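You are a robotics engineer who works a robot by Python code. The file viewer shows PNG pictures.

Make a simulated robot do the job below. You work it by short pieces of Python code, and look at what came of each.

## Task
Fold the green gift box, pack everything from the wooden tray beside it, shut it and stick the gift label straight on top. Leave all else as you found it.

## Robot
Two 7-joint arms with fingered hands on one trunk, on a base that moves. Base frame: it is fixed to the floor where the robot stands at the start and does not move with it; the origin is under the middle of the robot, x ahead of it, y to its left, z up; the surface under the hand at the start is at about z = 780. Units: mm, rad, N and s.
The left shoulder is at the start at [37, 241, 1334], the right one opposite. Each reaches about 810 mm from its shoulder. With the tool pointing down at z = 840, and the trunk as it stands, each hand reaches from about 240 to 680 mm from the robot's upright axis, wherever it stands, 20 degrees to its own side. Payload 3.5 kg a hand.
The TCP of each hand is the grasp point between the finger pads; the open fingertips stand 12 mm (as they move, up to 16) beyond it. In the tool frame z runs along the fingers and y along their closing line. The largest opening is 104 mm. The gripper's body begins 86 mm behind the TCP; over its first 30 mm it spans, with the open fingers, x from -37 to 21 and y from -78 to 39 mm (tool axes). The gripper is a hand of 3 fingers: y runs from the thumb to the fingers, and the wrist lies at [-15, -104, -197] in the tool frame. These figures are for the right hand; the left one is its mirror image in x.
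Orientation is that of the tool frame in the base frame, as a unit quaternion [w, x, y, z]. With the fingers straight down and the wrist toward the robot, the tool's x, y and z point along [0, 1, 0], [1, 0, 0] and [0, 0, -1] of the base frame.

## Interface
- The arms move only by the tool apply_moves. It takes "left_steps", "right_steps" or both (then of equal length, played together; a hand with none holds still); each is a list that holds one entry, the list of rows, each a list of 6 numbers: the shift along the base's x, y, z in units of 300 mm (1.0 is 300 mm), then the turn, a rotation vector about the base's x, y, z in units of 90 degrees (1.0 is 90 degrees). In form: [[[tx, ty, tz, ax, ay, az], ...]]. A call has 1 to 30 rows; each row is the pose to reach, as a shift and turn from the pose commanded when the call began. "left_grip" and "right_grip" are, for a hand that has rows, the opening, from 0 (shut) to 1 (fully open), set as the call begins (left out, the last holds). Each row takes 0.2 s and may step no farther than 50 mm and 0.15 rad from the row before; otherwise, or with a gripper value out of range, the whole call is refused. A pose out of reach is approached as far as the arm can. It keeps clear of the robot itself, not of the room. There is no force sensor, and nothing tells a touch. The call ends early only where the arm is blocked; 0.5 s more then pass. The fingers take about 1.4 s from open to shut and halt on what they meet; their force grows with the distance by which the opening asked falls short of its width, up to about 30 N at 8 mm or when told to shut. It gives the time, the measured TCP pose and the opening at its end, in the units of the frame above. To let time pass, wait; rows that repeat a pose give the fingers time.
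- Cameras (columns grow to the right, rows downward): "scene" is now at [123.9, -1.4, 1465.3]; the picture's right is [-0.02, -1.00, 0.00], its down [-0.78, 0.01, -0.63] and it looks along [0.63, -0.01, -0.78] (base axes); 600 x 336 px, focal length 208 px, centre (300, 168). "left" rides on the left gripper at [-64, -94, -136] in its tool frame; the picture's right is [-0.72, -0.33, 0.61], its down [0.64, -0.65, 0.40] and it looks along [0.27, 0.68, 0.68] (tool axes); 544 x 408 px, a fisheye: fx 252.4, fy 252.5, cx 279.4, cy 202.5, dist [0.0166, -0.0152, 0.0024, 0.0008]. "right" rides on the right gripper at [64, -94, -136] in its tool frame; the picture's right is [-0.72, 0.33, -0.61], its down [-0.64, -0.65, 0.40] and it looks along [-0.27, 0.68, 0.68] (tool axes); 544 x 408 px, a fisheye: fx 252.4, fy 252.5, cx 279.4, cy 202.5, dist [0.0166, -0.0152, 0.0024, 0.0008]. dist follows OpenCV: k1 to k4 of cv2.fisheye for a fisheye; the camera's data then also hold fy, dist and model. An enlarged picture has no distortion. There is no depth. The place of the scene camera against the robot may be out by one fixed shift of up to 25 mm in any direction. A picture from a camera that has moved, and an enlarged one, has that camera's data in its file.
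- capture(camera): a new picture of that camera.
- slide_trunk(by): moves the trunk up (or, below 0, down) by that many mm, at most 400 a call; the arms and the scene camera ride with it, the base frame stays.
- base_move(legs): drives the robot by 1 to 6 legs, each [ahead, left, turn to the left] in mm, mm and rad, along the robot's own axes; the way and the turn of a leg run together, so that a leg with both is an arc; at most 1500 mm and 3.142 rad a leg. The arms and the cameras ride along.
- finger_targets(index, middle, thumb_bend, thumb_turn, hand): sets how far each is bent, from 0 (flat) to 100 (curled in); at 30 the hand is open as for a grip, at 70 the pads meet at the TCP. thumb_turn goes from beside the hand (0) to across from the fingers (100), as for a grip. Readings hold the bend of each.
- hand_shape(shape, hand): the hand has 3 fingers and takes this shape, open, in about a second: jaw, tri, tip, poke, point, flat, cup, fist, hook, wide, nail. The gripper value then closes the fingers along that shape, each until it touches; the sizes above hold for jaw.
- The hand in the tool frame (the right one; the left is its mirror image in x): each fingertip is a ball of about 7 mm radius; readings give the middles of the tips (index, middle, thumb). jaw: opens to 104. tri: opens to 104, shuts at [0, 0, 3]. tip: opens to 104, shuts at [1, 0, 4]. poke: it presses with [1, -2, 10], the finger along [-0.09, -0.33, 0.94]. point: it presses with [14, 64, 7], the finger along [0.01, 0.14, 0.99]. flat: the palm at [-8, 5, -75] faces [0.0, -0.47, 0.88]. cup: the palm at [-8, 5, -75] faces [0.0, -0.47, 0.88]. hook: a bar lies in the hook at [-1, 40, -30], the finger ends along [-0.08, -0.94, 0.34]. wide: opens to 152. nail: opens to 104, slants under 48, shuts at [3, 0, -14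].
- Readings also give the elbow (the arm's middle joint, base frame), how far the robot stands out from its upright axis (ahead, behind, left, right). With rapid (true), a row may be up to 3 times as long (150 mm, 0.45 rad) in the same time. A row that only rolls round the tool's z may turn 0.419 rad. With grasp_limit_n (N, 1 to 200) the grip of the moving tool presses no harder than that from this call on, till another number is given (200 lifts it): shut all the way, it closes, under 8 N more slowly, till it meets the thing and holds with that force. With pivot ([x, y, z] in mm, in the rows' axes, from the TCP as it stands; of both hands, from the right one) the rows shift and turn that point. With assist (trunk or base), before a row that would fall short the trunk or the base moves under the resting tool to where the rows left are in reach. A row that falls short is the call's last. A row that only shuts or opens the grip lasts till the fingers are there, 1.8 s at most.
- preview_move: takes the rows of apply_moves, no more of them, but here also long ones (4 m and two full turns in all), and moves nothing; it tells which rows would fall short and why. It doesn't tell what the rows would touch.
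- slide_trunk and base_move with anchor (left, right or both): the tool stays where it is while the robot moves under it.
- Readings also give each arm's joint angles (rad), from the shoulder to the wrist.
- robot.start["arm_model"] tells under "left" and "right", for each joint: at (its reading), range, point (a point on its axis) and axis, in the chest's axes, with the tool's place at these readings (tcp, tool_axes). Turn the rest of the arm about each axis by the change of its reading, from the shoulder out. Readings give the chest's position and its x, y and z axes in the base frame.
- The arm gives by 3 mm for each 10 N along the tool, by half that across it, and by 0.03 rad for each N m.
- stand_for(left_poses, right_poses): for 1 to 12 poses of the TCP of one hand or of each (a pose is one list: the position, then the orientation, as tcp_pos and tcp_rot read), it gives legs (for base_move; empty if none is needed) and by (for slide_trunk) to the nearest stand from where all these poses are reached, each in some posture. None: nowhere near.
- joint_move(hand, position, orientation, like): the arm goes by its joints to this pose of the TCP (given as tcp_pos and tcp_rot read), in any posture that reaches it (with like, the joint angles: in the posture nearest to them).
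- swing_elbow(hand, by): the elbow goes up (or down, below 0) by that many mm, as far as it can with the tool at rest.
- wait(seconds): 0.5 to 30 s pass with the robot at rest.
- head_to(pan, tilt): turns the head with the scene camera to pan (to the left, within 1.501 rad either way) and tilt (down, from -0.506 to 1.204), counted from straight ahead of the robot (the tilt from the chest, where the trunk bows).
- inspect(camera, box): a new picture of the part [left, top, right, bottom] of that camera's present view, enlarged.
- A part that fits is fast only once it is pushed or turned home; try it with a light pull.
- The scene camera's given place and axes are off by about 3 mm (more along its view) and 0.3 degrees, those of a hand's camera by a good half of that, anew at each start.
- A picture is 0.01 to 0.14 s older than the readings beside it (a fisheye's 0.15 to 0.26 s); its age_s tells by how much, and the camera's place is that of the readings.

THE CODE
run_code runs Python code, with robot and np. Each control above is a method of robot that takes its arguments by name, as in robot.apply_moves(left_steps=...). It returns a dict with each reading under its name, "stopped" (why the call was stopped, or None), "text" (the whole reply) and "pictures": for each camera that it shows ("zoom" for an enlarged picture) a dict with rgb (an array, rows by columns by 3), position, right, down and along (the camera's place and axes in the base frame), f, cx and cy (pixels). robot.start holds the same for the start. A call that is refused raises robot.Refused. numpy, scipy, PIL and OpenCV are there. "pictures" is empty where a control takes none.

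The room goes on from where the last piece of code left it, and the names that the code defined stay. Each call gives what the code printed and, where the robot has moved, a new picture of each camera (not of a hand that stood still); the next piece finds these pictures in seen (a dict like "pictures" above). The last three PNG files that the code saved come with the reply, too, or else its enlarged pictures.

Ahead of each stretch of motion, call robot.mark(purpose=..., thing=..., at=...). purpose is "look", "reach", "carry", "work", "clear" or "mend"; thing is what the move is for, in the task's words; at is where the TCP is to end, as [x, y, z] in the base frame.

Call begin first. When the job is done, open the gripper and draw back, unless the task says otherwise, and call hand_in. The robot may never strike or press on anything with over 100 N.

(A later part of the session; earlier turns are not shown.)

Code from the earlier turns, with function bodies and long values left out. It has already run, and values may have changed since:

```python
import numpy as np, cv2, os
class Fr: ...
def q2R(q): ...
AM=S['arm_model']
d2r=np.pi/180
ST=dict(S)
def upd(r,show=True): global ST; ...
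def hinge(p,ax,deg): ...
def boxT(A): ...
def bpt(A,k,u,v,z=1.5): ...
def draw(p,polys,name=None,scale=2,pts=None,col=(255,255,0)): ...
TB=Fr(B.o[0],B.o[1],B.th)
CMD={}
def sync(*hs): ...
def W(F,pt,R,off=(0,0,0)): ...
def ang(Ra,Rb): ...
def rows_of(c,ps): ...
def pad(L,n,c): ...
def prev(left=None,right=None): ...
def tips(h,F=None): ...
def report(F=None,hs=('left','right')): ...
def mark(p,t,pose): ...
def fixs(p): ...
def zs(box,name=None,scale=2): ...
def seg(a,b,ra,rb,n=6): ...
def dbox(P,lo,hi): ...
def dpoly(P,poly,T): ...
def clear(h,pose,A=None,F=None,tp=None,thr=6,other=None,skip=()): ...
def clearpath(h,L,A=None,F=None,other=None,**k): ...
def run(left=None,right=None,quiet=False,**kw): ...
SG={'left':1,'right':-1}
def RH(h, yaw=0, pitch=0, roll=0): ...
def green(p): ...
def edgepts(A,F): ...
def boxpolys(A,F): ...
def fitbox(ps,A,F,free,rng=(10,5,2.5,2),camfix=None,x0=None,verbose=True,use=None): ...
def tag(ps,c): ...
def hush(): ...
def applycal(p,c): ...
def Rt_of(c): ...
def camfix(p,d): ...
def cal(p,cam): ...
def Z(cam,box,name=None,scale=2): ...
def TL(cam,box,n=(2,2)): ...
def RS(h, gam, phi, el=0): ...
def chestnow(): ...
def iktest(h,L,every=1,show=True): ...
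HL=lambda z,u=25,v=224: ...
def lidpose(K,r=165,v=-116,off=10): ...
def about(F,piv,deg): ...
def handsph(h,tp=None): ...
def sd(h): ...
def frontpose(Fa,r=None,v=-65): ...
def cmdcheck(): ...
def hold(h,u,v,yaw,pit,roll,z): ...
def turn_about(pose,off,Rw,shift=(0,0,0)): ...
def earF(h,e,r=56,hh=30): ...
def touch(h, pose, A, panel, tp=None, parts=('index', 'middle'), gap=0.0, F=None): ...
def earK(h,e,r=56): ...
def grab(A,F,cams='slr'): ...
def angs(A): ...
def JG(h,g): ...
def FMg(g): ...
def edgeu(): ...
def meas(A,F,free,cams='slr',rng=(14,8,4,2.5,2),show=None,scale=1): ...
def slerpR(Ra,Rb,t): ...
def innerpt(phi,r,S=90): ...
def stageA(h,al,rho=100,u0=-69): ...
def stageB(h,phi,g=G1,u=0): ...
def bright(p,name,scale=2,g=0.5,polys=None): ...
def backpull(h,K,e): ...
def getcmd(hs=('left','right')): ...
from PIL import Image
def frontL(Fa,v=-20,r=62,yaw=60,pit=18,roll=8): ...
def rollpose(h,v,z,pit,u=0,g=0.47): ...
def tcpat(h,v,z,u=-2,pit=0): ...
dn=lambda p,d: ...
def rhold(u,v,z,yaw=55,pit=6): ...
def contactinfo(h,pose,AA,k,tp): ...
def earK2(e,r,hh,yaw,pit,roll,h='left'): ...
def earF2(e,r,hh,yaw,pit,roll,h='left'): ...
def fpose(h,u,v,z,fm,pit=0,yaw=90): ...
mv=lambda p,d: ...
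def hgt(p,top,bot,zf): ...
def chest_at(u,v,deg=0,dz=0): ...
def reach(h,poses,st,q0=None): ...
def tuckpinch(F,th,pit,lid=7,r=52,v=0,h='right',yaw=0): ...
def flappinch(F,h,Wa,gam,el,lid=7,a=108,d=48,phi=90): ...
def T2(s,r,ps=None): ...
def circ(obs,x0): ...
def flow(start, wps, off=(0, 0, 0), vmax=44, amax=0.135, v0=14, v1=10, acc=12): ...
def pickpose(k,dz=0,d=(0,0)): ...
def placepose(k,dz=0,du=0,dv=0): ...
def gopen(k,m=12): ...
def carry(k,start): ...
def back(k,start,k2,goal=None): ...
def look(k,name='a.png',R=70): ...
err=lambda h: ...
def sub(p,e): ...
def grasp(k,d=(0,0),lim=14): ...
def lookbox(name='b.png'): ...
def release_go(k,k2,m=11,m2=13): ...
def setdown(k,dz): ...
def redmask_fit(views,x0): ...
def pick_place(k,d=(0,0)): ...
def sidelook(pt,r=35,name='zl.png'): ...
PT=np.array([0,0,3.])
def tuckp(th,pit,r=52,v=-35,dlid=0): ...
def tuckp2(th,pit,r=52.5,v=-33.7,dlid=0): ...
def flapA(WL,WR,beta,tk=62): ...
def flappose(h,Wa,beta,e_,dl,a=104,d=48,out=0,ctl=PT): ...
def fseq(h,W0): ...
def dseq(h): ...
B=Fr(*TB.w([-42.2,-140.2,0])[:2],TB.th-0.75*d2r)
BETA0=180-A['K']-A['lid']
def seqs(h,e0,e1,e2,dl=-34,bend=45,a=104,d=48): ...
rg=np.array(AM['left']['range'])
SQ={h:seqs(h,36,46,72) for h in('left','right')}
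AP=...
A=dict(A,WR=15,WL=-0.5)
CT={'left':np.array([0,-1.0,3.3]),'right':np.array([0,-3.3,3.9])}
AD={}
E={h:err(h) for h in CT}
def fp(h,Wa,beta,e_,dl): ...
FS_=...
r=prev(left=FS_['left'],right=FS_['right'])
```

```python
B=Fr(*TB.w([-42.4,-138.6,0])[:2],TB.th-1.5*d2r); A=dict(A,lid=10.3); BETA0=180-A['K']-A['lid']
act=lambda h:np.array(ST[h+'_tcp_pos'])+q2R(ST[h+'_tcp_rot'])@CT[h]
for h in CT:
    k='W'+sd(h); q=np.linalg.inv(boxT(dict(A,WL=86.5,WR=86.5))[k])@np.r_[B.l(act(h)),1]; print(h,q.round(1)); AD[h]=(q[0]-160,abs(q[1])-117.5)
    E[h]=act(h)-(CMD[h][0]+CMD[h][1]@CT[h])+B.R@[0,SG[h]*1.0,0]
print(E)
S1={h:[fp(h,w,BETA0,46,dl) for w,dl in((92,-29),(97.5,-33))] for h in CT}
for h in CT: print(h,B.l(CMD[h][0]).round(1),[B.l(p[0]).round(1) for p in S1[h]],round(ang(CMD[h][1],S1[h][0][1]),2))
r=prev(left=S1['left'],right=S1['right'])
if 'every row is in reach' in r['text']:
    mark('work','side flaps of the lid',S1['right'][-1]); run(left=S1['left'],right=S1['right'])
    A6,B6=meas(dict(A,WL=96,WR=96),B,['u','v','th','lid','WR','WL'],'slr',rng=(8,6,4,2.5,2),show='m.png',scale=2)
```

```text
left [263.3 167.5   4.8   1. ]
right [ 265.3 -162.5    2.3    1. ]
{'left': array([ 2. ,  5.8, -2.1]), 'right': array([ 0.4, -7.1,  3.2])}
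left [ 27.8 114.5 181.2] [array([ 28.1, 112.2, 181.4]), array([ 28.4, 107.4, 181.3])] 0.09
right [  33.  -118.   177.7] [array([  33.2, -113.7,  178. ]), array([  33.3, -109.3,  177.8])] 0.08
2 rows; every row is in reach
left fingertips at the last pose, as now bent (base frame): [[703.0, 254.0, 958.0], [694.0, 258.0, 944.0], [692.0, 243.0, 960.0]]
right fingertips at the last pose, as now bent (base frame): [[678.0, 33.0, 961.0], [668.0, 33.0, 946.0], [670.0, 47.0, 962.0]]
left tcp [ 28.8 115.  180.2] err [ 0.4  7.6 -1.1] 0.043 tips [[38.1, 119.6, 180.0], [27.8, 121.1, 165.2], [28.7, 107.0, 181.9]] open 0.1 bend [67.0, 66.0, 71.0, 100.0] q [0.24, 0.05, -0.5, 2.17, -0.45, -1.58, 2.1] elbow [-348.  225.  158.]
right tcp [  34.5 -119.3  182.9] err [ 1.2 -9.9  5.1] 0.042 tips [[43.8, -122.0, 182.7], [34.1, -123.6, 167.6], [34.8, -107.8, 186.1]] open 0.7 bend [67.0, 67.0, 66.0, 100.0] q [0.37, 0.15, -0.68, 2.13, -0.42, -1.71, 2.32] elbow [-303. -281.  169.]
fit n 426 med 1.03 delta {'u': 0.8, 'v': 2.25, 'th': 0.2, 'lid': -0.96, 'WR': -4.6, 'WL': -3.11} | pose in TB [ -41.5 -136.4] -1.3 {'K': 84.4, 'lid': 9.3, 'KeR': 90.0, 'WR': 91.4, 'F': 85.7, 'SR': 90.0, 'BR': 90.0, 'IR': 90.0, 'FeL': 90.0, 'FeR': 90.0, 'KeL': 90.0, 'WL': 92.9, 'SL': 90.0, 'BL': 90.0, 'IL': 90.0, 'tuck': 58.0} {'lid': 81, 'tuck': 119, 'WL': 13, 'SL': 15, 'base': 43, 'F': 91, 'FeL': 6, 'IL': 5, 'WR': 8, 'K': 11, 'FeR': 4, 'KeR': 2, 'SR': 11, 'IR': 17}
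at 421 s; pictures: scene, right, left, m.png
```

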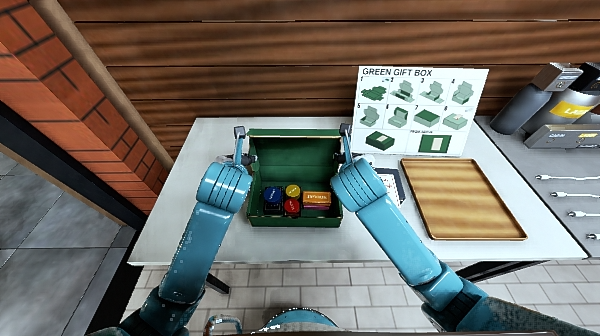

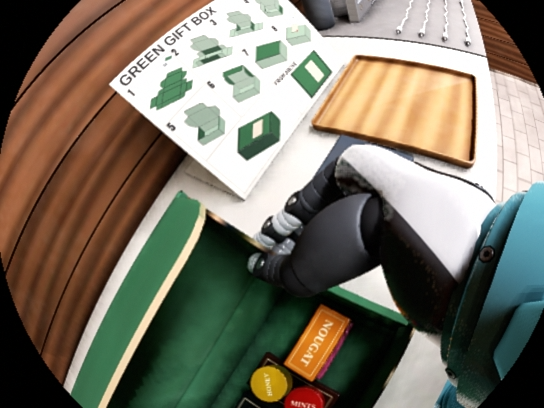

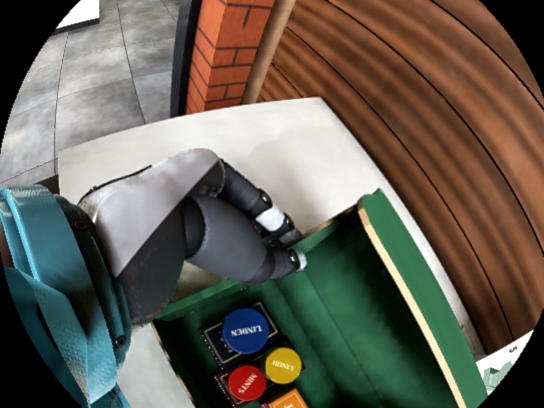

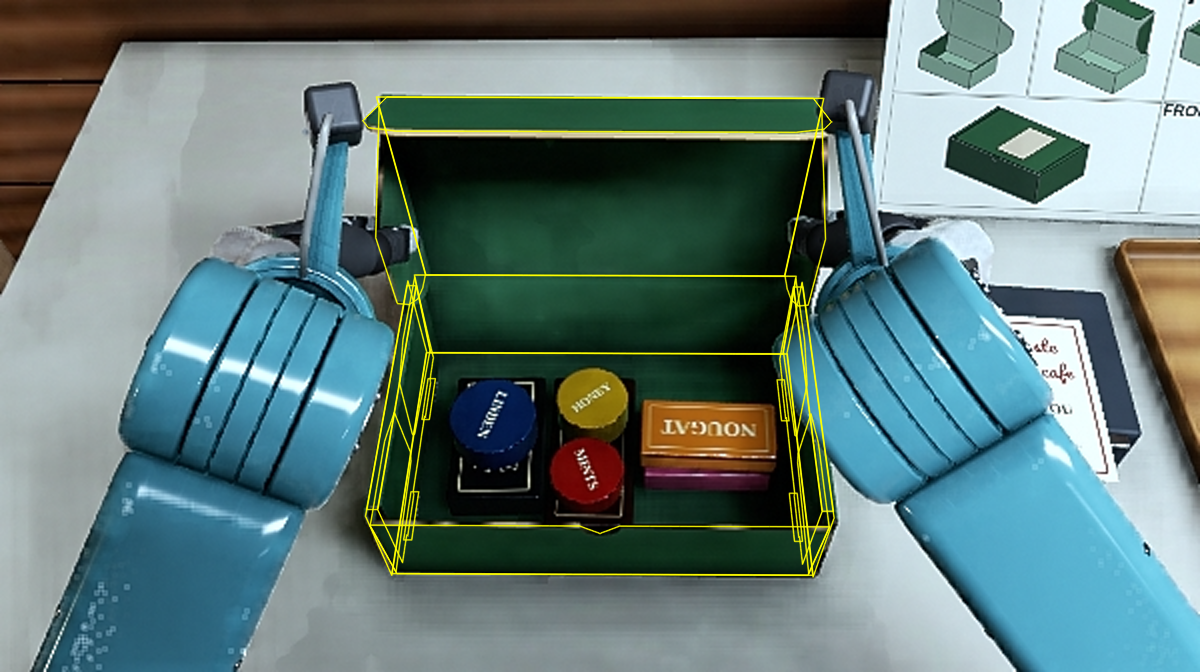

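```python
B=Fr(*TB.w([-42.0,-137.4,0])[:2],TB.th-1.4*d2r); A=dict(A,lid=9.6); BETA0=180-A['K']-A['lid']
for h in CT:
    k='W'+sd(h); q=np.linalg.inv(boxT(dict(A,WL=92.5,WR=92))[k])@np.r_[B.l(act(h)),1]; print(h,q.round(1)); AD[h]=(q[0]-160,abs(q[1])-117.5)
    E[h]=act(h)-(CMD[h][0]+CMD[h][1]@CT[h])+B.R@[0,SG[h]*0.5,0]
eb=lambda b:np.interp(b,[45,BETA0],[72,46])
S2={h:[fp(h,w,b,eb(b),-33) for w,b in((96,BETA0-1),(96.5,81),(96.5,76),(96.5,71),(96.5,66))] for h in CT}
for h in CT: print(h,B.l(CMD[h][0]).round(1),[B.l(p[0]).round(1) for p in S2[h]])
r=prev(left=S2['left'],right=S2['right'])
if 'every row is in reach' in r['text']:
    mark('work','lid of the green gift box',S2['right'][-1]); run(left=S2['left'],right=S2['right'])
    A6,B6=meas(flapA(95,95,67,58),B,['u','v','th','K','lid','WR','WL'],'slr',rng=(8,6,4,2.5,2),show='m.png',scale=2)
    bright(Z('left',[200,200,360,340]),'zl.png',1.2,0.55); bright(Z('right',[200,200,360,340]),'zr.png',1.2,0.55)
```

```text
left [263.7 169.3   5.2   1. ]
right [ 266.5 -163.8    1.3    1. ]
left [ 28.2 106.1 181.3] [array([ 26.6, 106.3, 180.3]), array([ 19.9, 105.9, 175.8]), array([ 11.9, 105.9, 169.5]), array([  4.5, 105.9, 162.6]), array([ -2.3, 105.9, 155. ])]
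right [  32.8 -110.6  177.8] [array([  31.4, -106.9,  176.9]), array([  24.4, -106.5,  172.8]), array([  16.1, -106.5,  166.9]), array([   8.3, -106.5,  160.3]), array([   1.1, -106.5,  153.1])]
5 rows; every row is in reach
left fingertips at the last pose, as now bent (base frame): [[673.0, 258.0, 933.0], [665.0, 261.0, 917.0], [661.0, 247.0, 934.0]]
right fingertips at the last pose, as now bent (base frame): [[647.0, 41.0, 935.0], [639.0, 41.0, 919.0], [638.0, 56.0, 938.0]]
left tcp [ -1.8 111.7 156. ] err [0.6 5.8 1. ] 0.049 tips [[9.8, 117.6, 155.9], [0.6, 118.2, 141.8], [-3.3, 101.1, 155.2]] open 0.1 bend [64.0, 66.0, 71.0, 100.0] q [0.09, 0.22, -0.61, 2.22, -0.54, -1.38, 2.34] elbow [-396.  269.  154.]
right tcp [   2.  -115.7  160.2] err [ 0.8 -9.2  7.1] 0.047 tips [[12.9, -120.3, 161.3], [5.6, -121.0, 144.9], [-1.0, -103.8, 160.1]] open 0.7 bend [65.0, 65.0, 66.0, 100.0] q [0.2, 0.23, -0.76, 2.18, -0.58, -1.51, 2.47] elbow [-359. -307.  159.]
fit n 474 med 0.74 delta {'u': 0.31, 'v': 1.07, 'th': -0.34, 'K': -1.12, 'lid': -0.27, 'WR': -16.68, 'WL': -15.39} | pose in TB [ -41.7 -136.3] -1.74 {'K': 83.3, 'lid': 28.3, 'KeR': 90.0, 'WR': 78.3, 'F': 85.7, 'SR': 90.0, 'BR': 90.0, 'IR': 90.0, 'FeL': 90.0, 'FeR': 90.0, 'KeL': 90.0, 'WL': 79.6, 'SL': 90.0, 'BL': 90.0, 'IL': 90.0, 'tuck': 58.0} {'K': 50, 'lid': 82, 'tuck': 130, 'SL': 27, 'IL': 4, 'WL': 6, 'base': 71, 'F': 53, 'FeL': 6, 'KeR': 5, 'SR': 9, 'IR': 19, 'WR': 8, 'KeL': 1, 'FeR': 3}
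at 423 s; pictures: scene, right, left, m.png, zl.png, zr.png
```

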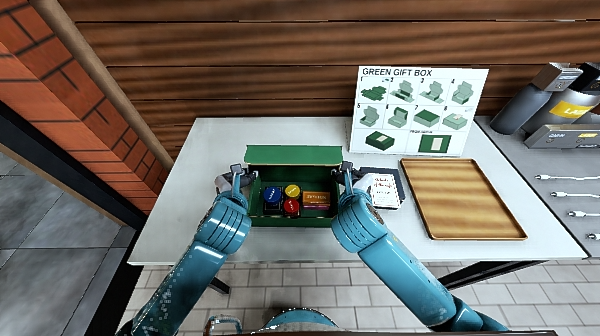

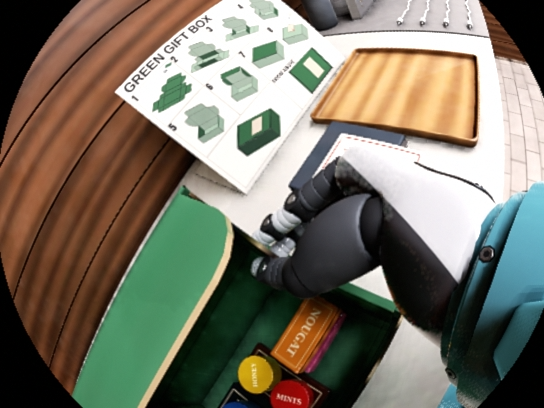

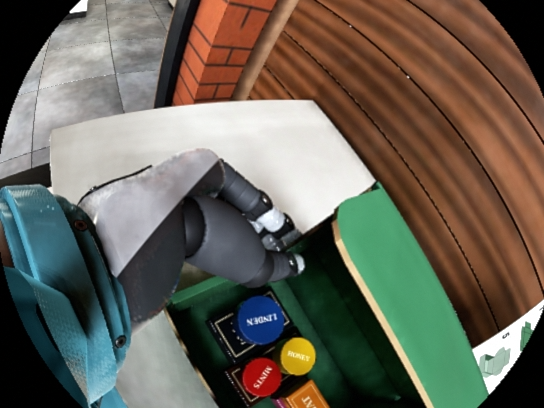

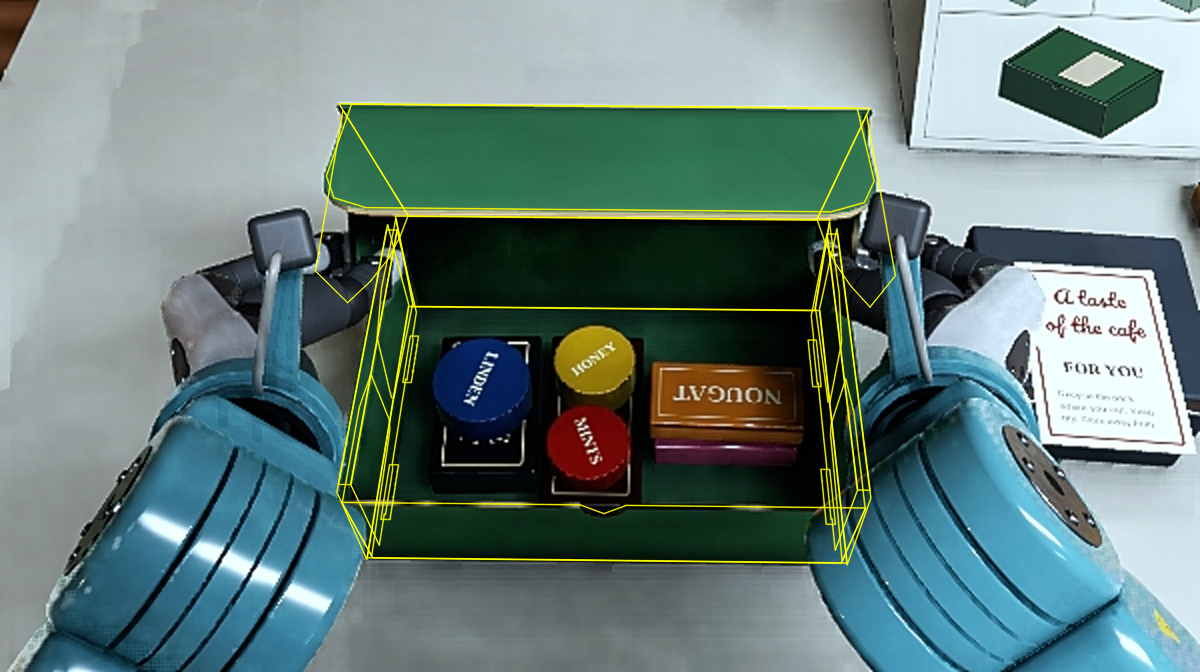

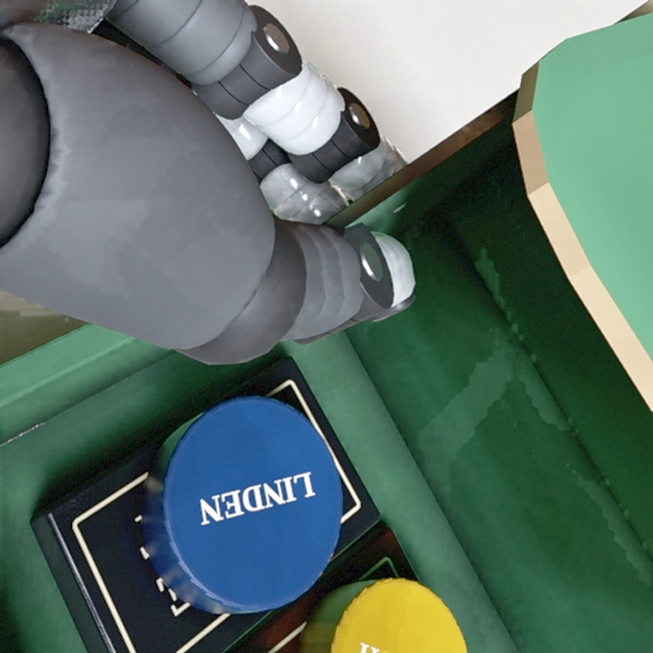

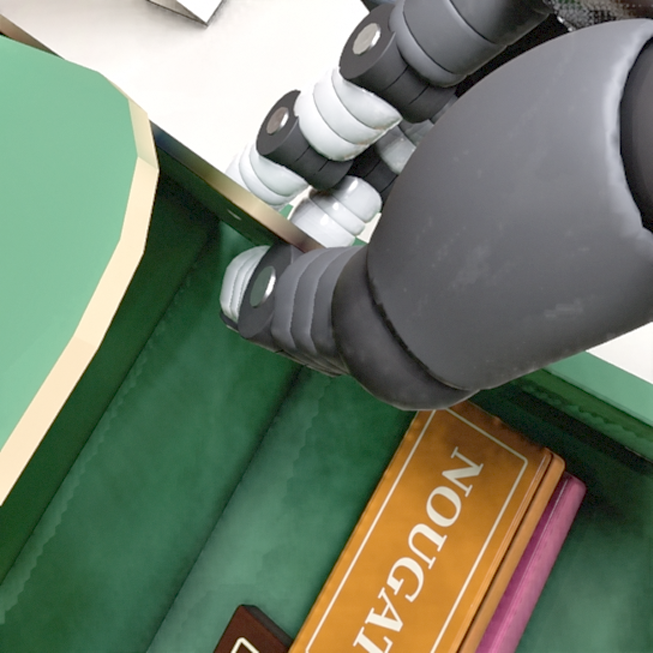

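```python
S3={h:[fp(h,96,b,eb(b),-33) for b in (61,56,51,47,44)] for h in CT}
for h in CT: print(h,clear(h,(S3[h][-1][0]+E[h],S3[h][-1][1]),flapA(96,96,45,58),B,tp=JG(h,0.02),thr=14,skip=('W'+sd(h),)))
r=prev(left=S3['left'],right=S3['right'])
if 'every row is in reach' in r['text']:
    mark('work','lid of the green gift box',S3['right'][-1]); run(left=S3['left'],right=S3['right'])
    A6,B6=meas(flapA(95,95,46,58),B,['u','v','th','K','lid'],'slr',rng=(8,6,4,2.5,2),show='m.png',scale=2)
    bright(Z('left',[150,150,400,400]),'zl.png',1.3,0.5); bright(Z('right',[150,150,400,400]),'zr.png',1.3,0.5)
```

```text
left {'middle/SL': 11.3, 'middle/BL': 10.7, 'middle/IL': 12.0}
right {}
5 rows; every row is in reach
left fingertips at the last pose, as now bent (base frame): [[654.0, 262.0, 895.0], [647.0, 264.0, 879.0], [639.0, 250.0, 893.0]]
right fingertips at the last pose, as now bent (base frame): [[626.0, 42.0, 899.0], [620.0, 42.0, 882.0], [613.0, 58.0, 897.0]]
left tcp [-21.9 110.6 116.1] err [1.7 4.1 0.3] 0.047 tips [[-11.0, 116.7, 117.3], [-17.2, 116.8, 102.3], [-23.1, 101.7, 116.8]] open 0.1 bend [63.0, 67.0, 69.0, 100.0] q [-0.08, 0.28, -0.64, 2.11, -0.79, -1.05, 2.6] elbow [-449.  286.  160.]
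right tcp [ -22.2 -114.   121.5] err [-0.2 -7.   6.4] 0.048 tips [[-10.9, -118.7, 124.4], [-16.0, -119.3, 106.6], [-26.0, -102.0, 120.8]] open 1.2 bend [65.0, 65.0, 66.0, 100.0] q [0.05, 0.32, -0.83, 2.1, -0.83, -1.26, 2.73] elbow [-401. -331.  160.]
fit n 470 med 0.6 delta {'u': -0.07, 'v': 0.75, 'th': -0.78, 'K': -1.32, 'lid': -0.04} | pose in TB [ -42.  -136.6] -2.18 {'K': 83.1, 'lid': 49.5, 'KeR': 90.0, 'WR': 95.0, 'F': 85.7, 'SR': 90.0, 'BR': 90.0, 'IR': 90.0, 'FeL': 90.0, 'FeR': 90.0, 'KeL': 90.0, 'WL': 95.0, 'SL': 90.0, 'BL': 90.0, 'IL': 90.0, 'tuck': 58.0} {'base': 69, 'K': 63, 'lid': 39, 'tuck': 91, 'WL': 17, 'F': 115, 'SL': 11, 'IL': 5, 'FeR': 9, 'IR': 13, 'WR': 17, 'SR': 17, 'KeR': 2, 'KeL': 2}
at 424 s; pictures: scene, right, left, m.png, zl.png, zr.png
```

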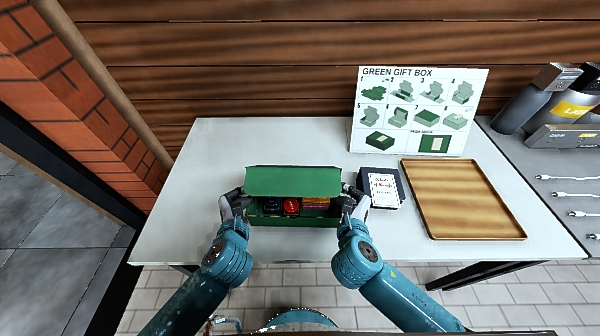

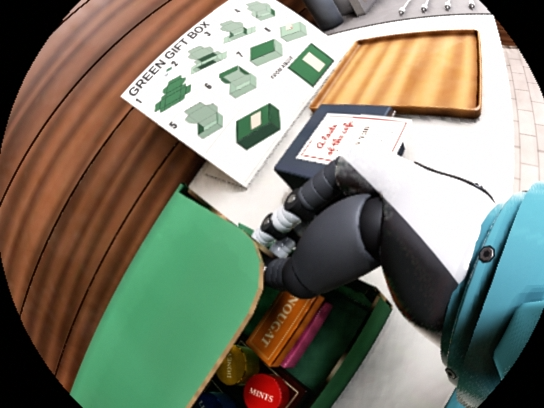

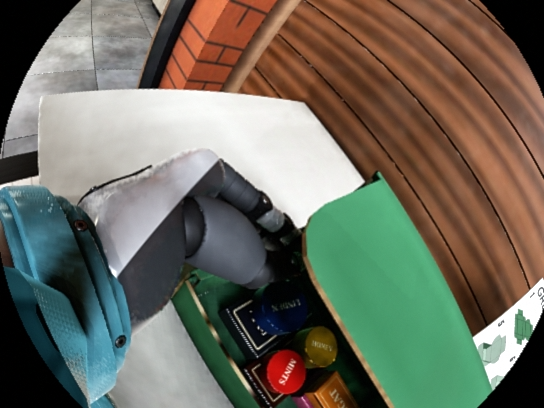

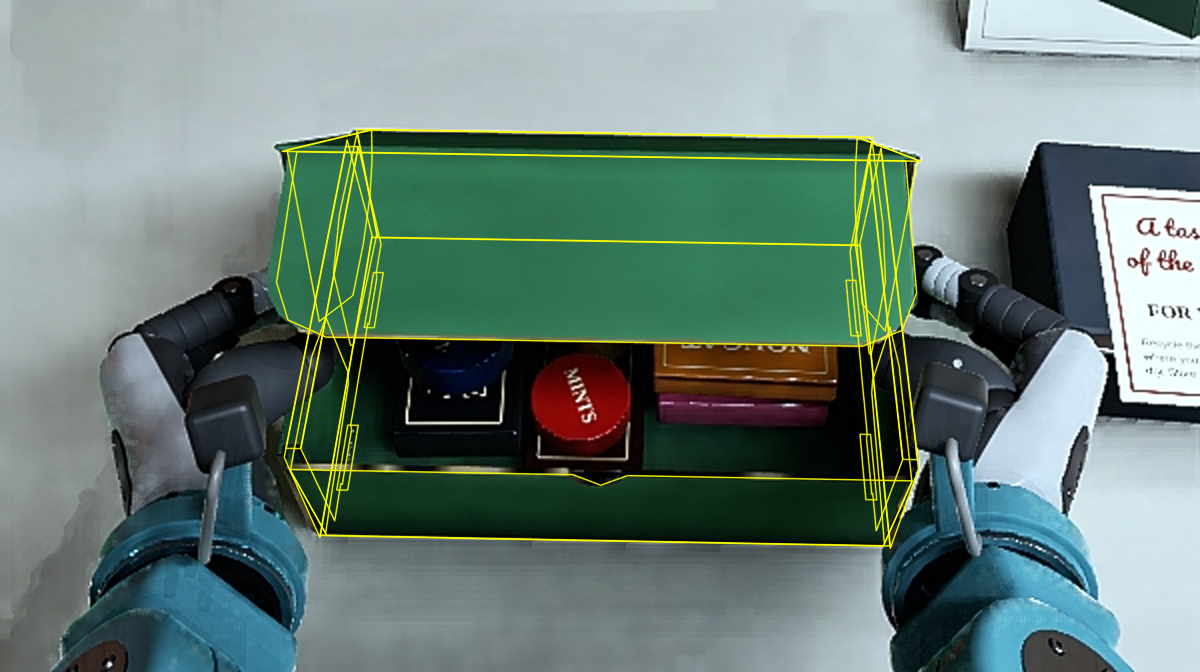

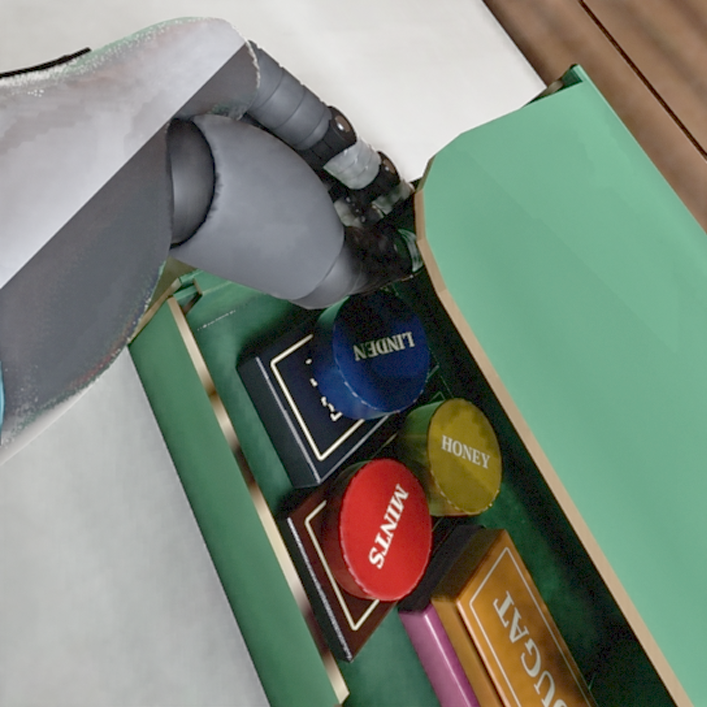

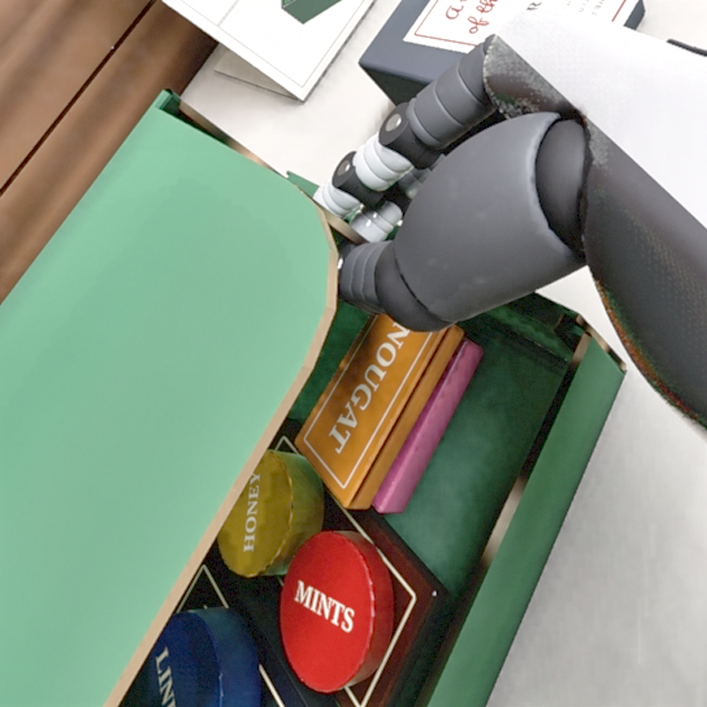

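```python
B=B6; A=angs(A6); BETA=180-A['K']-A['lid']; print(BETA)
def lidA(beta,th,K=None):
    K=A['K'] if K is None else K
    return dict(A,K=K,lid=180-K-beta,tuck=th,WL=90,WR=90)
def cup(beta,th,af=122,r=46,v=0,lift=0,K=None,extra=0):
    AA=lidA(beta,th,K); Pf=bpt(AA,'lid',160+af,v,-7.3); Pt=bpt(AA,'tuck',320+r,v,-7.8); d=Pf-Pt; gap=np.linalg.norm(d); pit=np.degrees(np.arctan2(d[2],d[0]))
    R=RH('right',0,pit,0); return W(B,(Pf+Pt)/2-R[:,2]*lift,R,(0,-0.5,3.6)),(gap-15+extra)/104,pit
for b,t in[(47,58),(43,72),(38,86),(32,98),(26,101),(21,100),(19,98)]:
    p,g,pit=cup(b,t); AA=lidA(b,t); print(b,t,'tcp',B.l(p[0]).round(),'g',round(g,2),'pit',round(pit),'tip',bpt(AA,'tuck',392,0,0).round(),'thumb',B.l(p[0]+p[1]@JG('right',g)[2]).round(),clear('right',p,AA,B,tp=JG('right',g),thr=6))
c_=CMD['right']; a0=(np.array(ST['right_tcp_pos']),q2R(ST['right_tcp_rot'])); Lact=(np.array(ST['left_tcp_pos']),q2R(ST['left_tcp_rot']))
pre,g0,_=cup(BETA,58,lift=16,extra=0); top=cup(BETA,58,lift=52)[0]
s0=(a0[0]+B.R@[0,-3,-1],c_[1])
RW=flow(s0,[(s0[0]+B.R@[-56,-10,4],c_[1],18),(B.w([-95,-180,175]),slerpR(c_[1],top[1],0.15),35),(B.w([-70,-125,262]),slerpR(c_[1],top[1],0.6),40),top+(20,),pre],PT,v0=14,v1=10)
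clearpath('right',RW,lidA(BETA,58),B,tp=JG('right',0.4),thr=10,other=(Lact,JG('left',0))); clearpath('right',RW[5:],lidA(BETA,58),B,tp=JG('right',g0),thr=10)
print(len(RW)); prev(right=[s0]+RW+[cup(b,t)[0] for b,t in[(47,58),(43,72),(38,86),(32,98),(26,101),(21,100)]])
```

```text
47.35594677675824
47 58 tcp [-24.  -0. 188.] g 0.65 pit -16 tip [-89.   0. 183.] thumb [-65.  -0. 196.] {'index/lid': -0.0, 'middle/lid': -0.5, 'thumb/tuck': 0.8}
43 72 tcp [-30.  -0. 174.] g 0.61 pit -4 tip [-89.   0. 154.] thumb [-70.  -0. 174.] {'index/lid': -0.0, 'middle/lid': -0.4, 'thumb/tuck': 0.8}
38 86 tcp [-36.   0. 159.] g 0.56 pit 9 tip [-84.   0. 125.] thumb [-72.   0. 150.] {'index/lid': 0.0, 'middle/lid': -0.3, 'thumb/tuck': 0.8}
32 98 tcp [-40.   0. 141.] g 0.52 pit 22 tip [-75.   0.  98.] thumb [-72.  -0. 126.] {'index/lid': 0.1, 'middle/lid': -0.2, 'thumb/tuck': 0.7}
26 101 tcp [-45.   0. 127.] g 0.5 pit 29 tip [-72.   0.  80.] thumb [-73.   0. 107.] {'index/lid': 0.1, 'middle/lid': -0.2, 'thumb/tuck': 0.7}
21 100 tcp [-49.  -0. 115.] g 0.51 pit 34 tip [-73.   0.  66.] thumb [-76.  -0.  93.] {'index/lid': 0.1, 'middle/lid': -0.2, 'thumb/tuck': 0.7}
19 98 tcp [-51.  -0. 110.] g 0.52 pit 35 tip [-75.   0.  60.] thumb [-78.  -0.  88.] {'index/lid': 0.1, 'middle/lid': -0.2, 'thumb/tuck': 0.7}
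right clearance {'index/lid': (7.0, 16), 'middle/lid': (6.5, 16), 'thumb/tuck': (9.4, 16)}
right clearance {}
17
24 rows; right hand would fall short: row 5, 6, 7, 8, 9, 10, 11, 12, 13, 14, 15, 16, 24 (row 5: joint 4 at its end (1 is at the shoulder); short by 12.0 mm and 0.052 rad; the last pose is in reach with the trunk moved by 50.0 mm; with assist the robot looks for a place from which the rows are in reach)
right fingertips at the last pose, as now bent (base frame): [[613.0, 165.0, 895.0], [613.0, 146.0, 896.0], [593.0, 156.0, 887.0]]
at 424 s; pictures: scene
```

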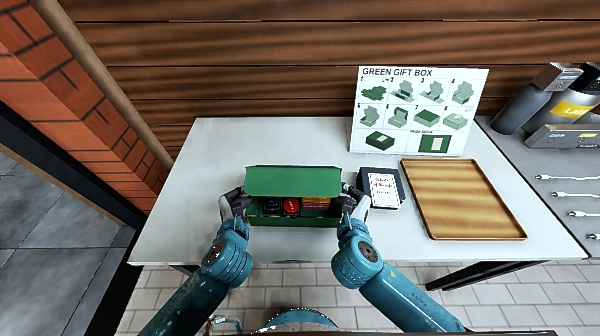

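```python
Rc=B.R.T@c_[1]; Rt_=B.R.T@top[1]; res=[]
for yv in(0,25,45):
  for pv in(-5,15):
    for t1 in(0.25,0.45):
      for (uu,vv,zz) in[(-62,-185,150),(-45,-200,160)]:
        Rv=RH('right',yv,pv,0)
        wps=[(s0[0]+B.R@[-50,-12,2],c_[1],16),W(B,[uu,vv,zz],slerpR(Rc,Rv,t1))+(30,),W(B,[-18,-175,235],slerpR(Rc,Rv,0.9))+(35,),W(B,B.l(top[0])+[0,-40,4],slerpR(Rv,Rt_,0.8))+(20,),top+(14,),pre]
        L=flow(s0,wps,PT,v0=14,v1=10); o=iktest('right',L,show=False); Q=np.array([x[0] for x in o]); m=np.minimum(Q-rg[:,0],rg[:,1]-Q).min(0)
        cl=min([d for p in L[:-1] for d in clear('right',p,lidA(BETA,58),B,tp=JG('right',0.4),thr=12).values()]+[12])
        res.append((round(max(x[1] for x in o),1),round(Q[:,3].max(),2),round(m.min(),2),cl,len(L),(yv,pv,t1,uu),L))
res.sort(key=lambda r:(r[0]>1,r[1]))
for r in res[:10]: print(r[:6])
```

```text
(0.0, np.float64(2.38), np.float64(0.13), 11.3, 24, (45, 15, 0.45, -45))
(0.0, np.float64(2.4), np.float64(0.11), 11.5, 23, (45, -5, 0.45, -45))
(0.0, np.float64(2.4), np.float64(0.11), 11.3, 24, (45, 15, 0.45, -62))
(0.0, np.float64(2.41), np.float64(0.1), 11.3, 24, (45, 15, 0.25, -45))
(0.0, np.float64(2.42), np.float64(0.09), 11.5, 23, (45, -5, 0.45, -62))
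(0.0, np.float64(2.43), np.float64(0.09), 11.5, 23, (45, -5, 0.25, -45))
(0.0, np.float64(2.43), np.float64(0.09), 11.3, 24, (45, 15, 0.25, -62))
(0.0, np.float64(2.44), np.float64(0.07), 11.4, 21, (25, -5, 0.45, -45))
(0.0, np.float64(2.45), np.float64(0.07), 11.5, 23, (45, -5, 0.25, -62))
(0.0, np.float64(2.46), np.float64(0.05), 11.4, 21, (25, -5, 0.25, -45))
at 424 s; pictures: none, as the robot has not moved
```

```python
import inspect as _i
import linecache,re
print([r[:6] for r in res[:3]])
RW=res[0][6]
for p in RW[::2]: print(B.l(p[0]).round(), (B.R.T@p[1])[:,2].round(2),(B.R.T@p[1])[:,1].round(2))
CUPS=[(47,58),(43,72),(38,86),(32,98),(26,101),(21,100)]
r=prev(right=[s0]+RW+[cup(b,t)[0] for b,t in CUPS])
o=iktest('right',[s0]+RW+[cup(b,t)[0] for b,t in CUPS],every=3)
report()
A6,B6=meas(flapA(95,95,47,58),B,['u','v','th','K','lid'],'slr',rng=(8,6,4,2.5,2),show='m.png',scale=2)
Image.fromarray(robot.capture(camera='left')['pictures']['left']['rgb']).save('l.png');Image.fromarray(robot.capture(camera='right')['pictures']['right']['rgb']).save('r.png')
```

```text
[(0.0, np.float64(2.38), np.float64(0.13), 11.3, 24, (45, 15, 0.45, -45)), (0.0, np.float64(2.4), np.float64(0.11), 11.5, 23, (45, -5, 0.45, -45)), (0.0, np.float64(2.4), np.float64(0.11), 11.3, 24, (45, 15, 0.45, -62))]
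[ -39. -123.  121.] [ 0.8  0.5 -0.3] [ 0.4 -0.8 -0.3]
[ -66. -142.  129.] [ 0.7  0.6 -0.4] [ 0.6 -0.8 -0.2]
[ -59. -161.  139.] [ 0.6  0.6 -0.5] [ 0.7 -0.7 -0. ]
[ -53. -179.  149.] [ 0.5  0.7 -0.5] [ 0.8 -0.6  0.1]
[ -46. -191.  162.] [ 0.4  0.6 -0.6] [ 0.9 -0.4  0.2]
[ -39. -193.  178.] [ 0.3  0.6 -0.7] [ 0.9 -0.1  0.3]
[ -31. -188.  197.] [ 0.3  0.5 -0.8] [0.9 0.1 0.4]
[ -24. -179.  217.] [ 0.2  0.4 -0.9] [0.9 0.3 0.3]
[ -16. -144.  237.] [ 0.1  0.2 -1. ] [0.9 0.5 0.2]
[-12. -91. 240.] [-0.   0.1 -1. ] [0.9 0.3 0. ]
[ -9. -38. 242.] [-0.2  0.  -1. ] [ 1.   0.1 -0.2]
[-14.   0. 219.] [-0.3 -0.  -1. ] [ 1.   0.  -0.3]
31 rows; right hand would fall short: row 30 (row 30: the arm would meet the other arm; short by 12.0 mm and 0.07 rad; the last pose is in reach with the trunk moved by 50.0 mm; with assist the robot looks for a place from which the rows are in reach)
right fingertips at the last pose, as now bent (base frame): [[613.0, 165.0, 895.0], [613.0, 146.0, 896.0], [593.0, 156.0, 887.0]]
0 [-0.2  0.1 -0.5  2.1 -0.8 -0.9  2.4] 0 0.0 [-468. -268.  158.]
3 [-0.4  0.1 -0.4  2.3 -0.7 -0.8  2.1] 0 0.0 [-526. -288.  178.]
6 [-0.3  0.4 -0.3  2.4 -0.4 -0.7  1.8] 0 0.0 [-497. -371.  186.]
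9 [-0.2  0.7 -0.3  2.4 -0.1 -0.7  1.5] 0 0.0 [-447. -457.  224.]
12 [ 0.   1.  -0.4  2.4  0.2 -0.7  1.3] 0 0.0 [-381. -515.  283.]
15 [ 0.5  1.1 -0.7  2.4  0.6 -0.8  0.9] 0 0.0 [-318. -528.  329.]
18 [ 1.   0.8 -1.   2.3  0.8 -1.4  0.9] 0 0.0 [-202. -452.  326.]
21 [ 1.6  0.4 -1.4  1.9  1.  -1.6  1.4] 0 0.0 [-113. -346.  424.]
24 [ 1.7  0.2 -1.7  1.7  1.2 -1.5  1.6] 0 0.0 [-102. -291.  453.]
27 [ 1.5  0.2 -1.9  2.   0.6 -1.7  2. ] 0 0.0 [-105. -279.  405.]
30 [ 0.3  0.1 -1.1  1.9 -0.9 -1.4  1.1] 0 0.0 [-344. -270.  157.]
left tcp [-23.3 109.5 116.1] err [1.7 4.1 0.3] 0.047 tips [[-12.5, 115.8, 117.3], [-18.7, 115.8, 102.3], [-24.4, 100.6, 116.8]] open 0.1 bend [63.0, 67.0, 69.0, 100.0] q [-0.08, 0.28, -0.64, 2.11, -0.79, -1.05, 2.6] elbow [-453.  279.  160.]
right tcp [ -20.6 -115.1  121.5] err [-0.1 -7.   6.4] 0.048 tips [[-9.2, -119.6, 124.4], [-14.2, -120.2, 106.6], [-24.6, -103.1, 120.8]] open 1.2 bend [65.0, 65.0, 66.0, 100.0] q [0.05, 0.32, -0.83, 2.1, -0.83, -1.26, 2.73] elbow [-397. -337.  160.]
fit n 467 med 0.61 delta {'u': 0.03, 'v': 0.31, 'th': 0.05, 'K': 0.02, 'lid': -0.36} | pose in TB [ -42.  -136.3] -2.13 {'K': 83.1, 'lid': 49.5, 'KeR': 90.0, 'WR': 95.0, 'F': 85.7, 'SR': 90.0, 'BR': 90.0, 'IR': 90.0, 'FeL': 90.0, 'FeR': 90.0, 'KeL': 90.0, 'WL': 95.0, 'SL': 90.0, 'BL': 90.0, 'IL': 90.0, 'tuck': 58.0} {'K': 55, 'lid': 37, 'tuck': 90, 'WL': 17, 'base': 70, 'F': 116, 'FeL': 5, 'SL': 11, 'IL': 5, 'WR': 17, 'FeR': 8, 'SR': 18, 'IR': 14, 'KeR': 2, 'KeL': 2}
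at 424 s; pictures: scene, m.png, l.png, r.png
```

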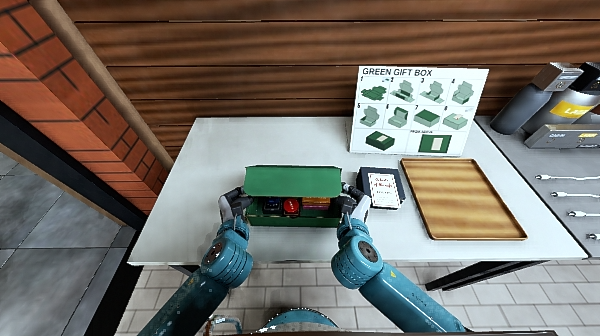

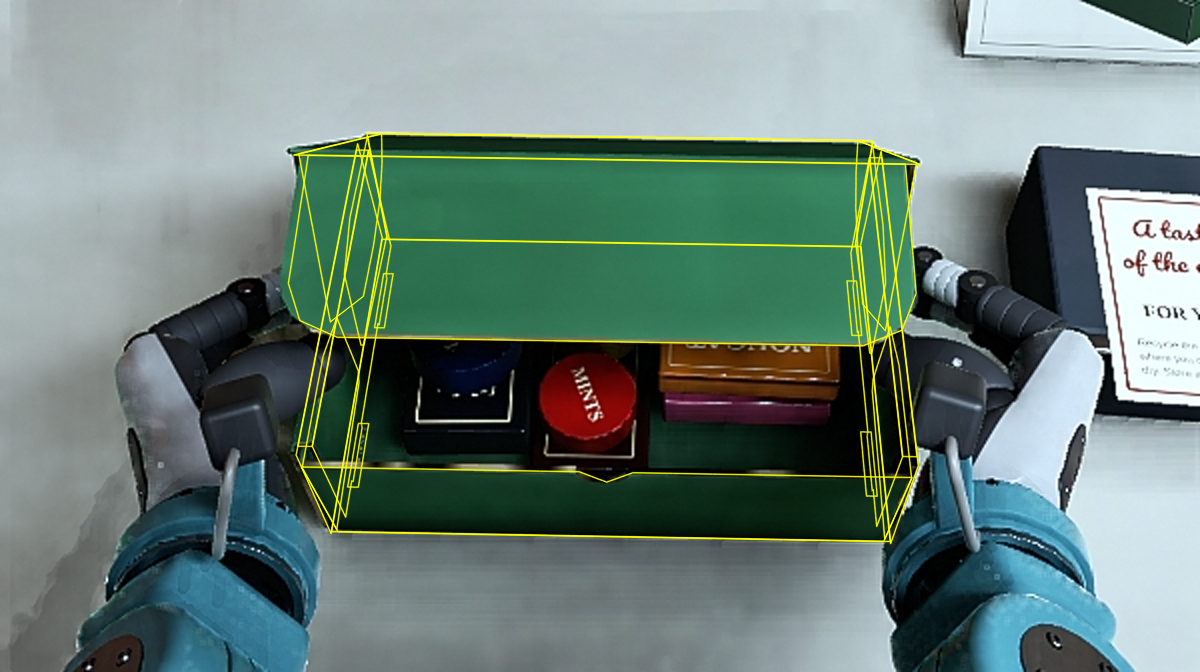

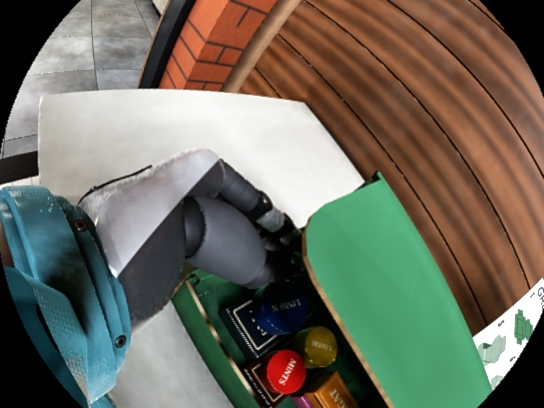

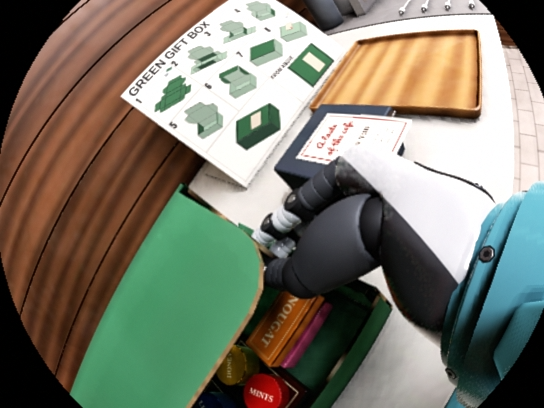

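```python
mark('clear','right side flap of the lid',s0)
run(right=[s0],right_grip=0.38)
A6,B6=meas(flapA(95,92,47,58),B,['u','v','th','K','lid','WR'],'slr',rng=(8,6,4,2.5,2),show='m.png',scale=2)
bright(Z('right',[150,150,400,400]),'zr.png',1.3,0.5)
```

```text
right tcp [ -23.2 -118.1  122. ] err [-2.6  0.   1.5] 0.015 tips [[-10.7, -123.9, 124.2], [-16.6, -124.8, 106.8], [-28.9, -102.5, 123.0]] open 4.8 bend [64.0, 63.0, 65.0, 100.0] q [0.04, 0.35, -0.81, 2.13, -0.77, -1.25, 2.7] elbow [-393. -349.  162.]
fit n 435 med 0.82 delta {'u': -0.36, 'v': -1.0, 'th': -1.58, 'K': 1.01, 'lid': -2.36, 'WR': -8.94} | pose in TB [ -42.4 -137.6] -3.76 {'K': 84.1, 'lid': 47.5, 'KeR': 90.0, 'WR': 83.1, 'F': 85.7, 'SR': 90.0, 'BR': 90.0, 'IR': 90.0, 'FeL': 90.0, 'FeR': 90.0, 'KeL': 90.0, 'WL': 95.0, 'SL': 90.0, 'BL': 90.0, 'IL': 90.0, 'tuck': 58.0} {'K': 58, 'lid': 65, 'tuck': 84, 'SL': 20, 'IL': 8, 'WL': 16, 'base': 50, 'F': 82, 'FeL': 13, 'KeR': 2, 'SR': 4, 'IR': 7, 'WR': 24, 'FeR': 2}
at 426 s; pictures: scene, right, m.png, zr.png
```

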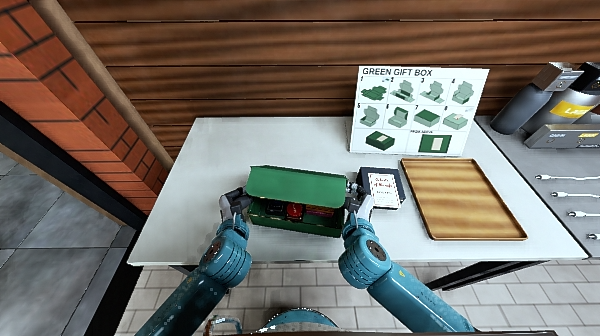

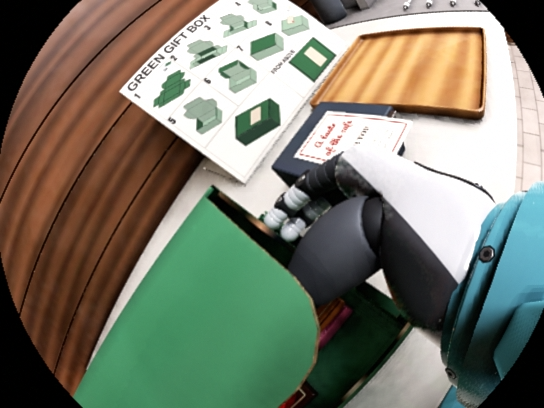

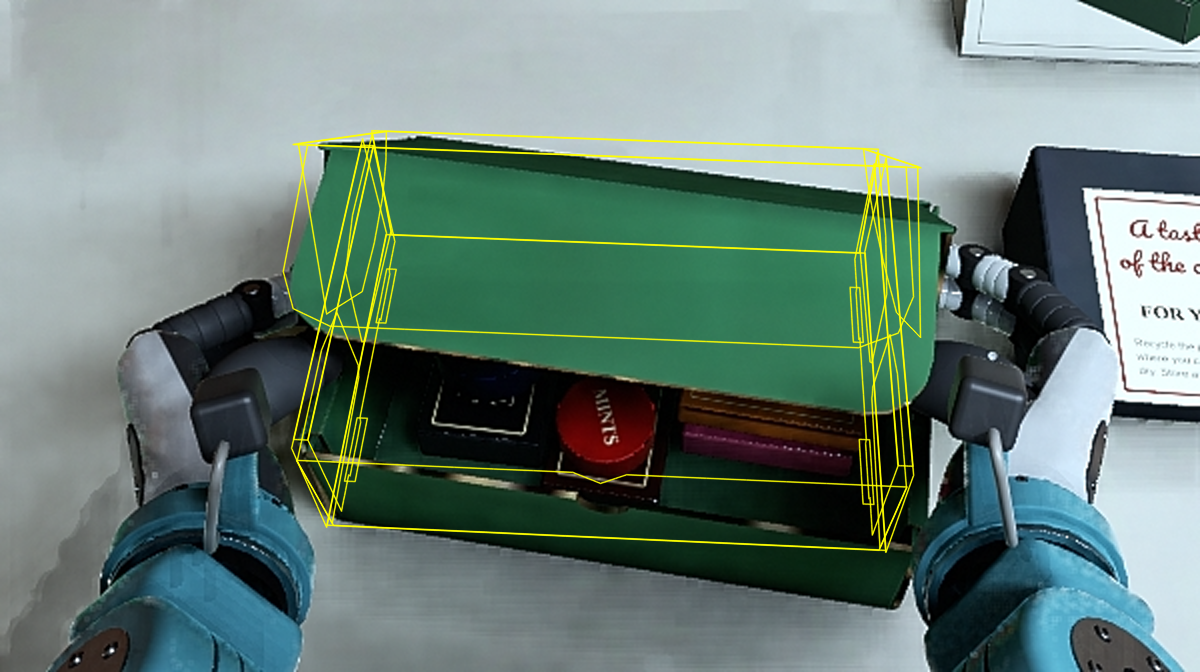

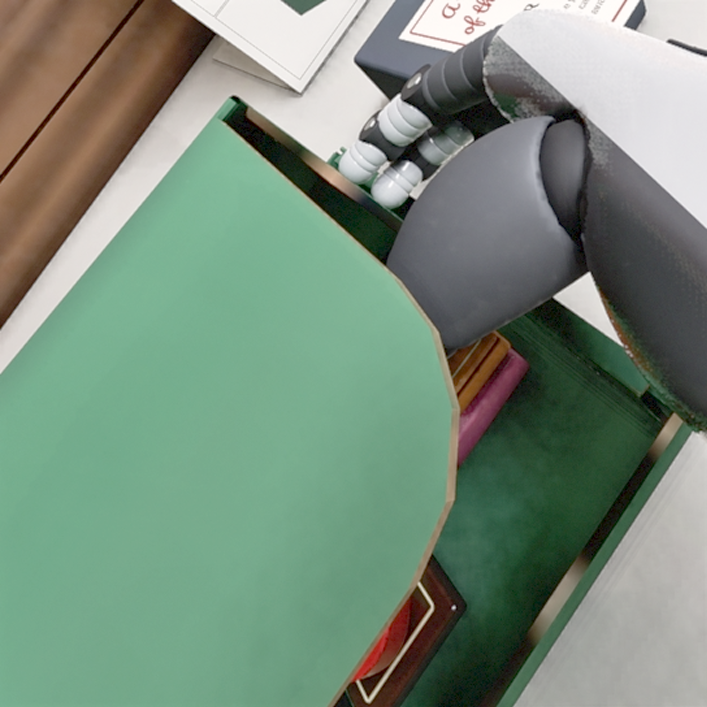

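```python
best=[]
for du,dv,dth in[(-8,-12,-6),(-12,-12,-6),(-12,-16,-8)]:
    F0=Fr(*TB.w([-42+du,-136.6+dv,0])[:2],TB.th+(-2.18+dth)*d2r)
    A6,B6=meas(flapA(90,90,44,58),F0,['u','v','th','K','lid'],'slr',rng=(14,8,6,4,2.5,2)); best.append((A6,B6))
A6,B6=meas(best[0][0],best[0][1],['u','v','th','K','lid','WR','WL','tuck'],'slr',rng=(8,6,4,2.5,2),show='m.png',scale=2)
pl=cal(robot.capture(camera='left')['pictures']['left'],'left') if False else None
draw(Z('left',[100,100,420,400]),boxpolys(A6,B6),'zl.png',1); draw(Z('right',[100,100,420,400]),boxpolys(A6,B6),'zr.png',1)
print({k:v for k,v in ST.items() if 'open' in k or 'bend' in k})
```

```text
fit n 493 med 0.94 delta {'u': -6.13, 'v': -1.49, 'th': -2.24, 'K': 2.64, 'lid': -7.46} | pose in TB [ -56.3 -149.2] -10.42 {'K': 85.8, 'lid': 45.4, 'KeR': 90.0, 'WR': 90.0, 'F': 85.7, 'SR': 90.0, 'BR': 90.0, 'IR': 90.0, 'FeL': 90.0, 'FeR': 90.0, 'KeL': 90.0, 'WL': 90.0, 'SL': 90.0, 'BL': 90.0, 'IL': 90.0, 'tuck': 58.0} {'K': 74, 'lid': 65, 'tuck': 107, 'FeL': 12, 'SL': 10, 'IL': 9, 'WL': 18, 'base': 63, 'F': 98, 'SR': 16, 'WR': 12, 'FeR': 6, 'IR': 2, 'KeR': 1}
fit n 484 med 0.89 delta {'u': -2.29, 'v': -1.1, 'th': -2.2, 'K': 2.53, 'lid': -7.36} | pose in TB [ -56.4 -149.4] -10.38 {'K': 85.7, 'lid': 45.5, 'KeR': 90.0, 'WR': 90.0, 'F': 85.7, 'SR': 90.0, 'BR': 90.0, 'IR': 90.0, 'FeL': 90.0, 'FeR': 90.0, 'KeL': 90.0, 'WL': 90.0, 'SL': 90.0, 'BL': 90.0, 'IL': 90.0, 'tuck': 58.0} {'K': 69, 'lid': 65, 'tuck': 107, 'FeL': 12, 'SL': 9, 'IL': 9, 'WL': 18, 'base': 65, 'F': 94, 'FeR': 7, 'SR': 14, 'WR': 13, 'IR': 2}
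fit n 492 med 0.9 delta {'u': -2.91, 'v': 4.02, 'th': -0.22, 'K': 2.57, 'lid': -7.35} | pose in TB [ -56.2 -148.1] -10.4 {'K': 85.7, 'lid': 45.5, 'KeR': 90.0, 'WR': 90.0, 'F': 85.7, 'SR': 90.0, 'BR': 90.0, 'IR': 90.0, 'FeL': 90.0, 'FeR': 90.0, 'KeL': 90.0, 'WL': 90.0, 'SL': 90.0, 'BL': 90.0, 'IL': 90.0, 'tuck': 58.0} {'K': 75, 'lid': 65, 'tuck': 111, 'FeL': 9, 'SL': 12, 'IL': 8, 'WL': 18, 'base': 64, 'F': 100, 'FeR': 4, 'SR': 12, 'WR': 11, 'IR': 3}
fit n 501 med 0.39 delta {'u': -0.0, 'v': 2.4, 'th': -0.01, 'K': -0.11, 'lid': 0.03, 'WR': 35.18, 'WL': -14.58, 'tuck': 5.8} | pose in TB [ -55.8 -146.8] -10.43 {'K': 85.7, 'lid': 45.4, 'KeR': 90.0, 'WR': 125.2, 'F': 85.7, 'SR': 90.0, 'BR': 90.0, 'IR': 90.0, 'FeL': 90.0, 'FeR': 90.0, 'KeL': 90.0, 'WL': 75.4, 'SL': 90.0, 'BL': 90.0, 'IL': 90.0, 'tuck': 63.8} {'K': 70, 'lid': 68, 'tuck': 98, 'FeL': 12, 'SL': 20, 'IL': 9, 'WL': 27, 'base': 65, 'F': 95, 'WR': 25, 'FeR': 2, 'SR': 6, 'IR': 3, 'KeR': 1}
{'left_opening': 0.2, 'left_bend': [64.0, 67.0, 69.0, 100.0], 'right_opening': 4.8, 'right_bend': [64.0, 63.0, 65.0, 100.0]}
at 426 s; pictures: m.png, zl.png, zr.png
```

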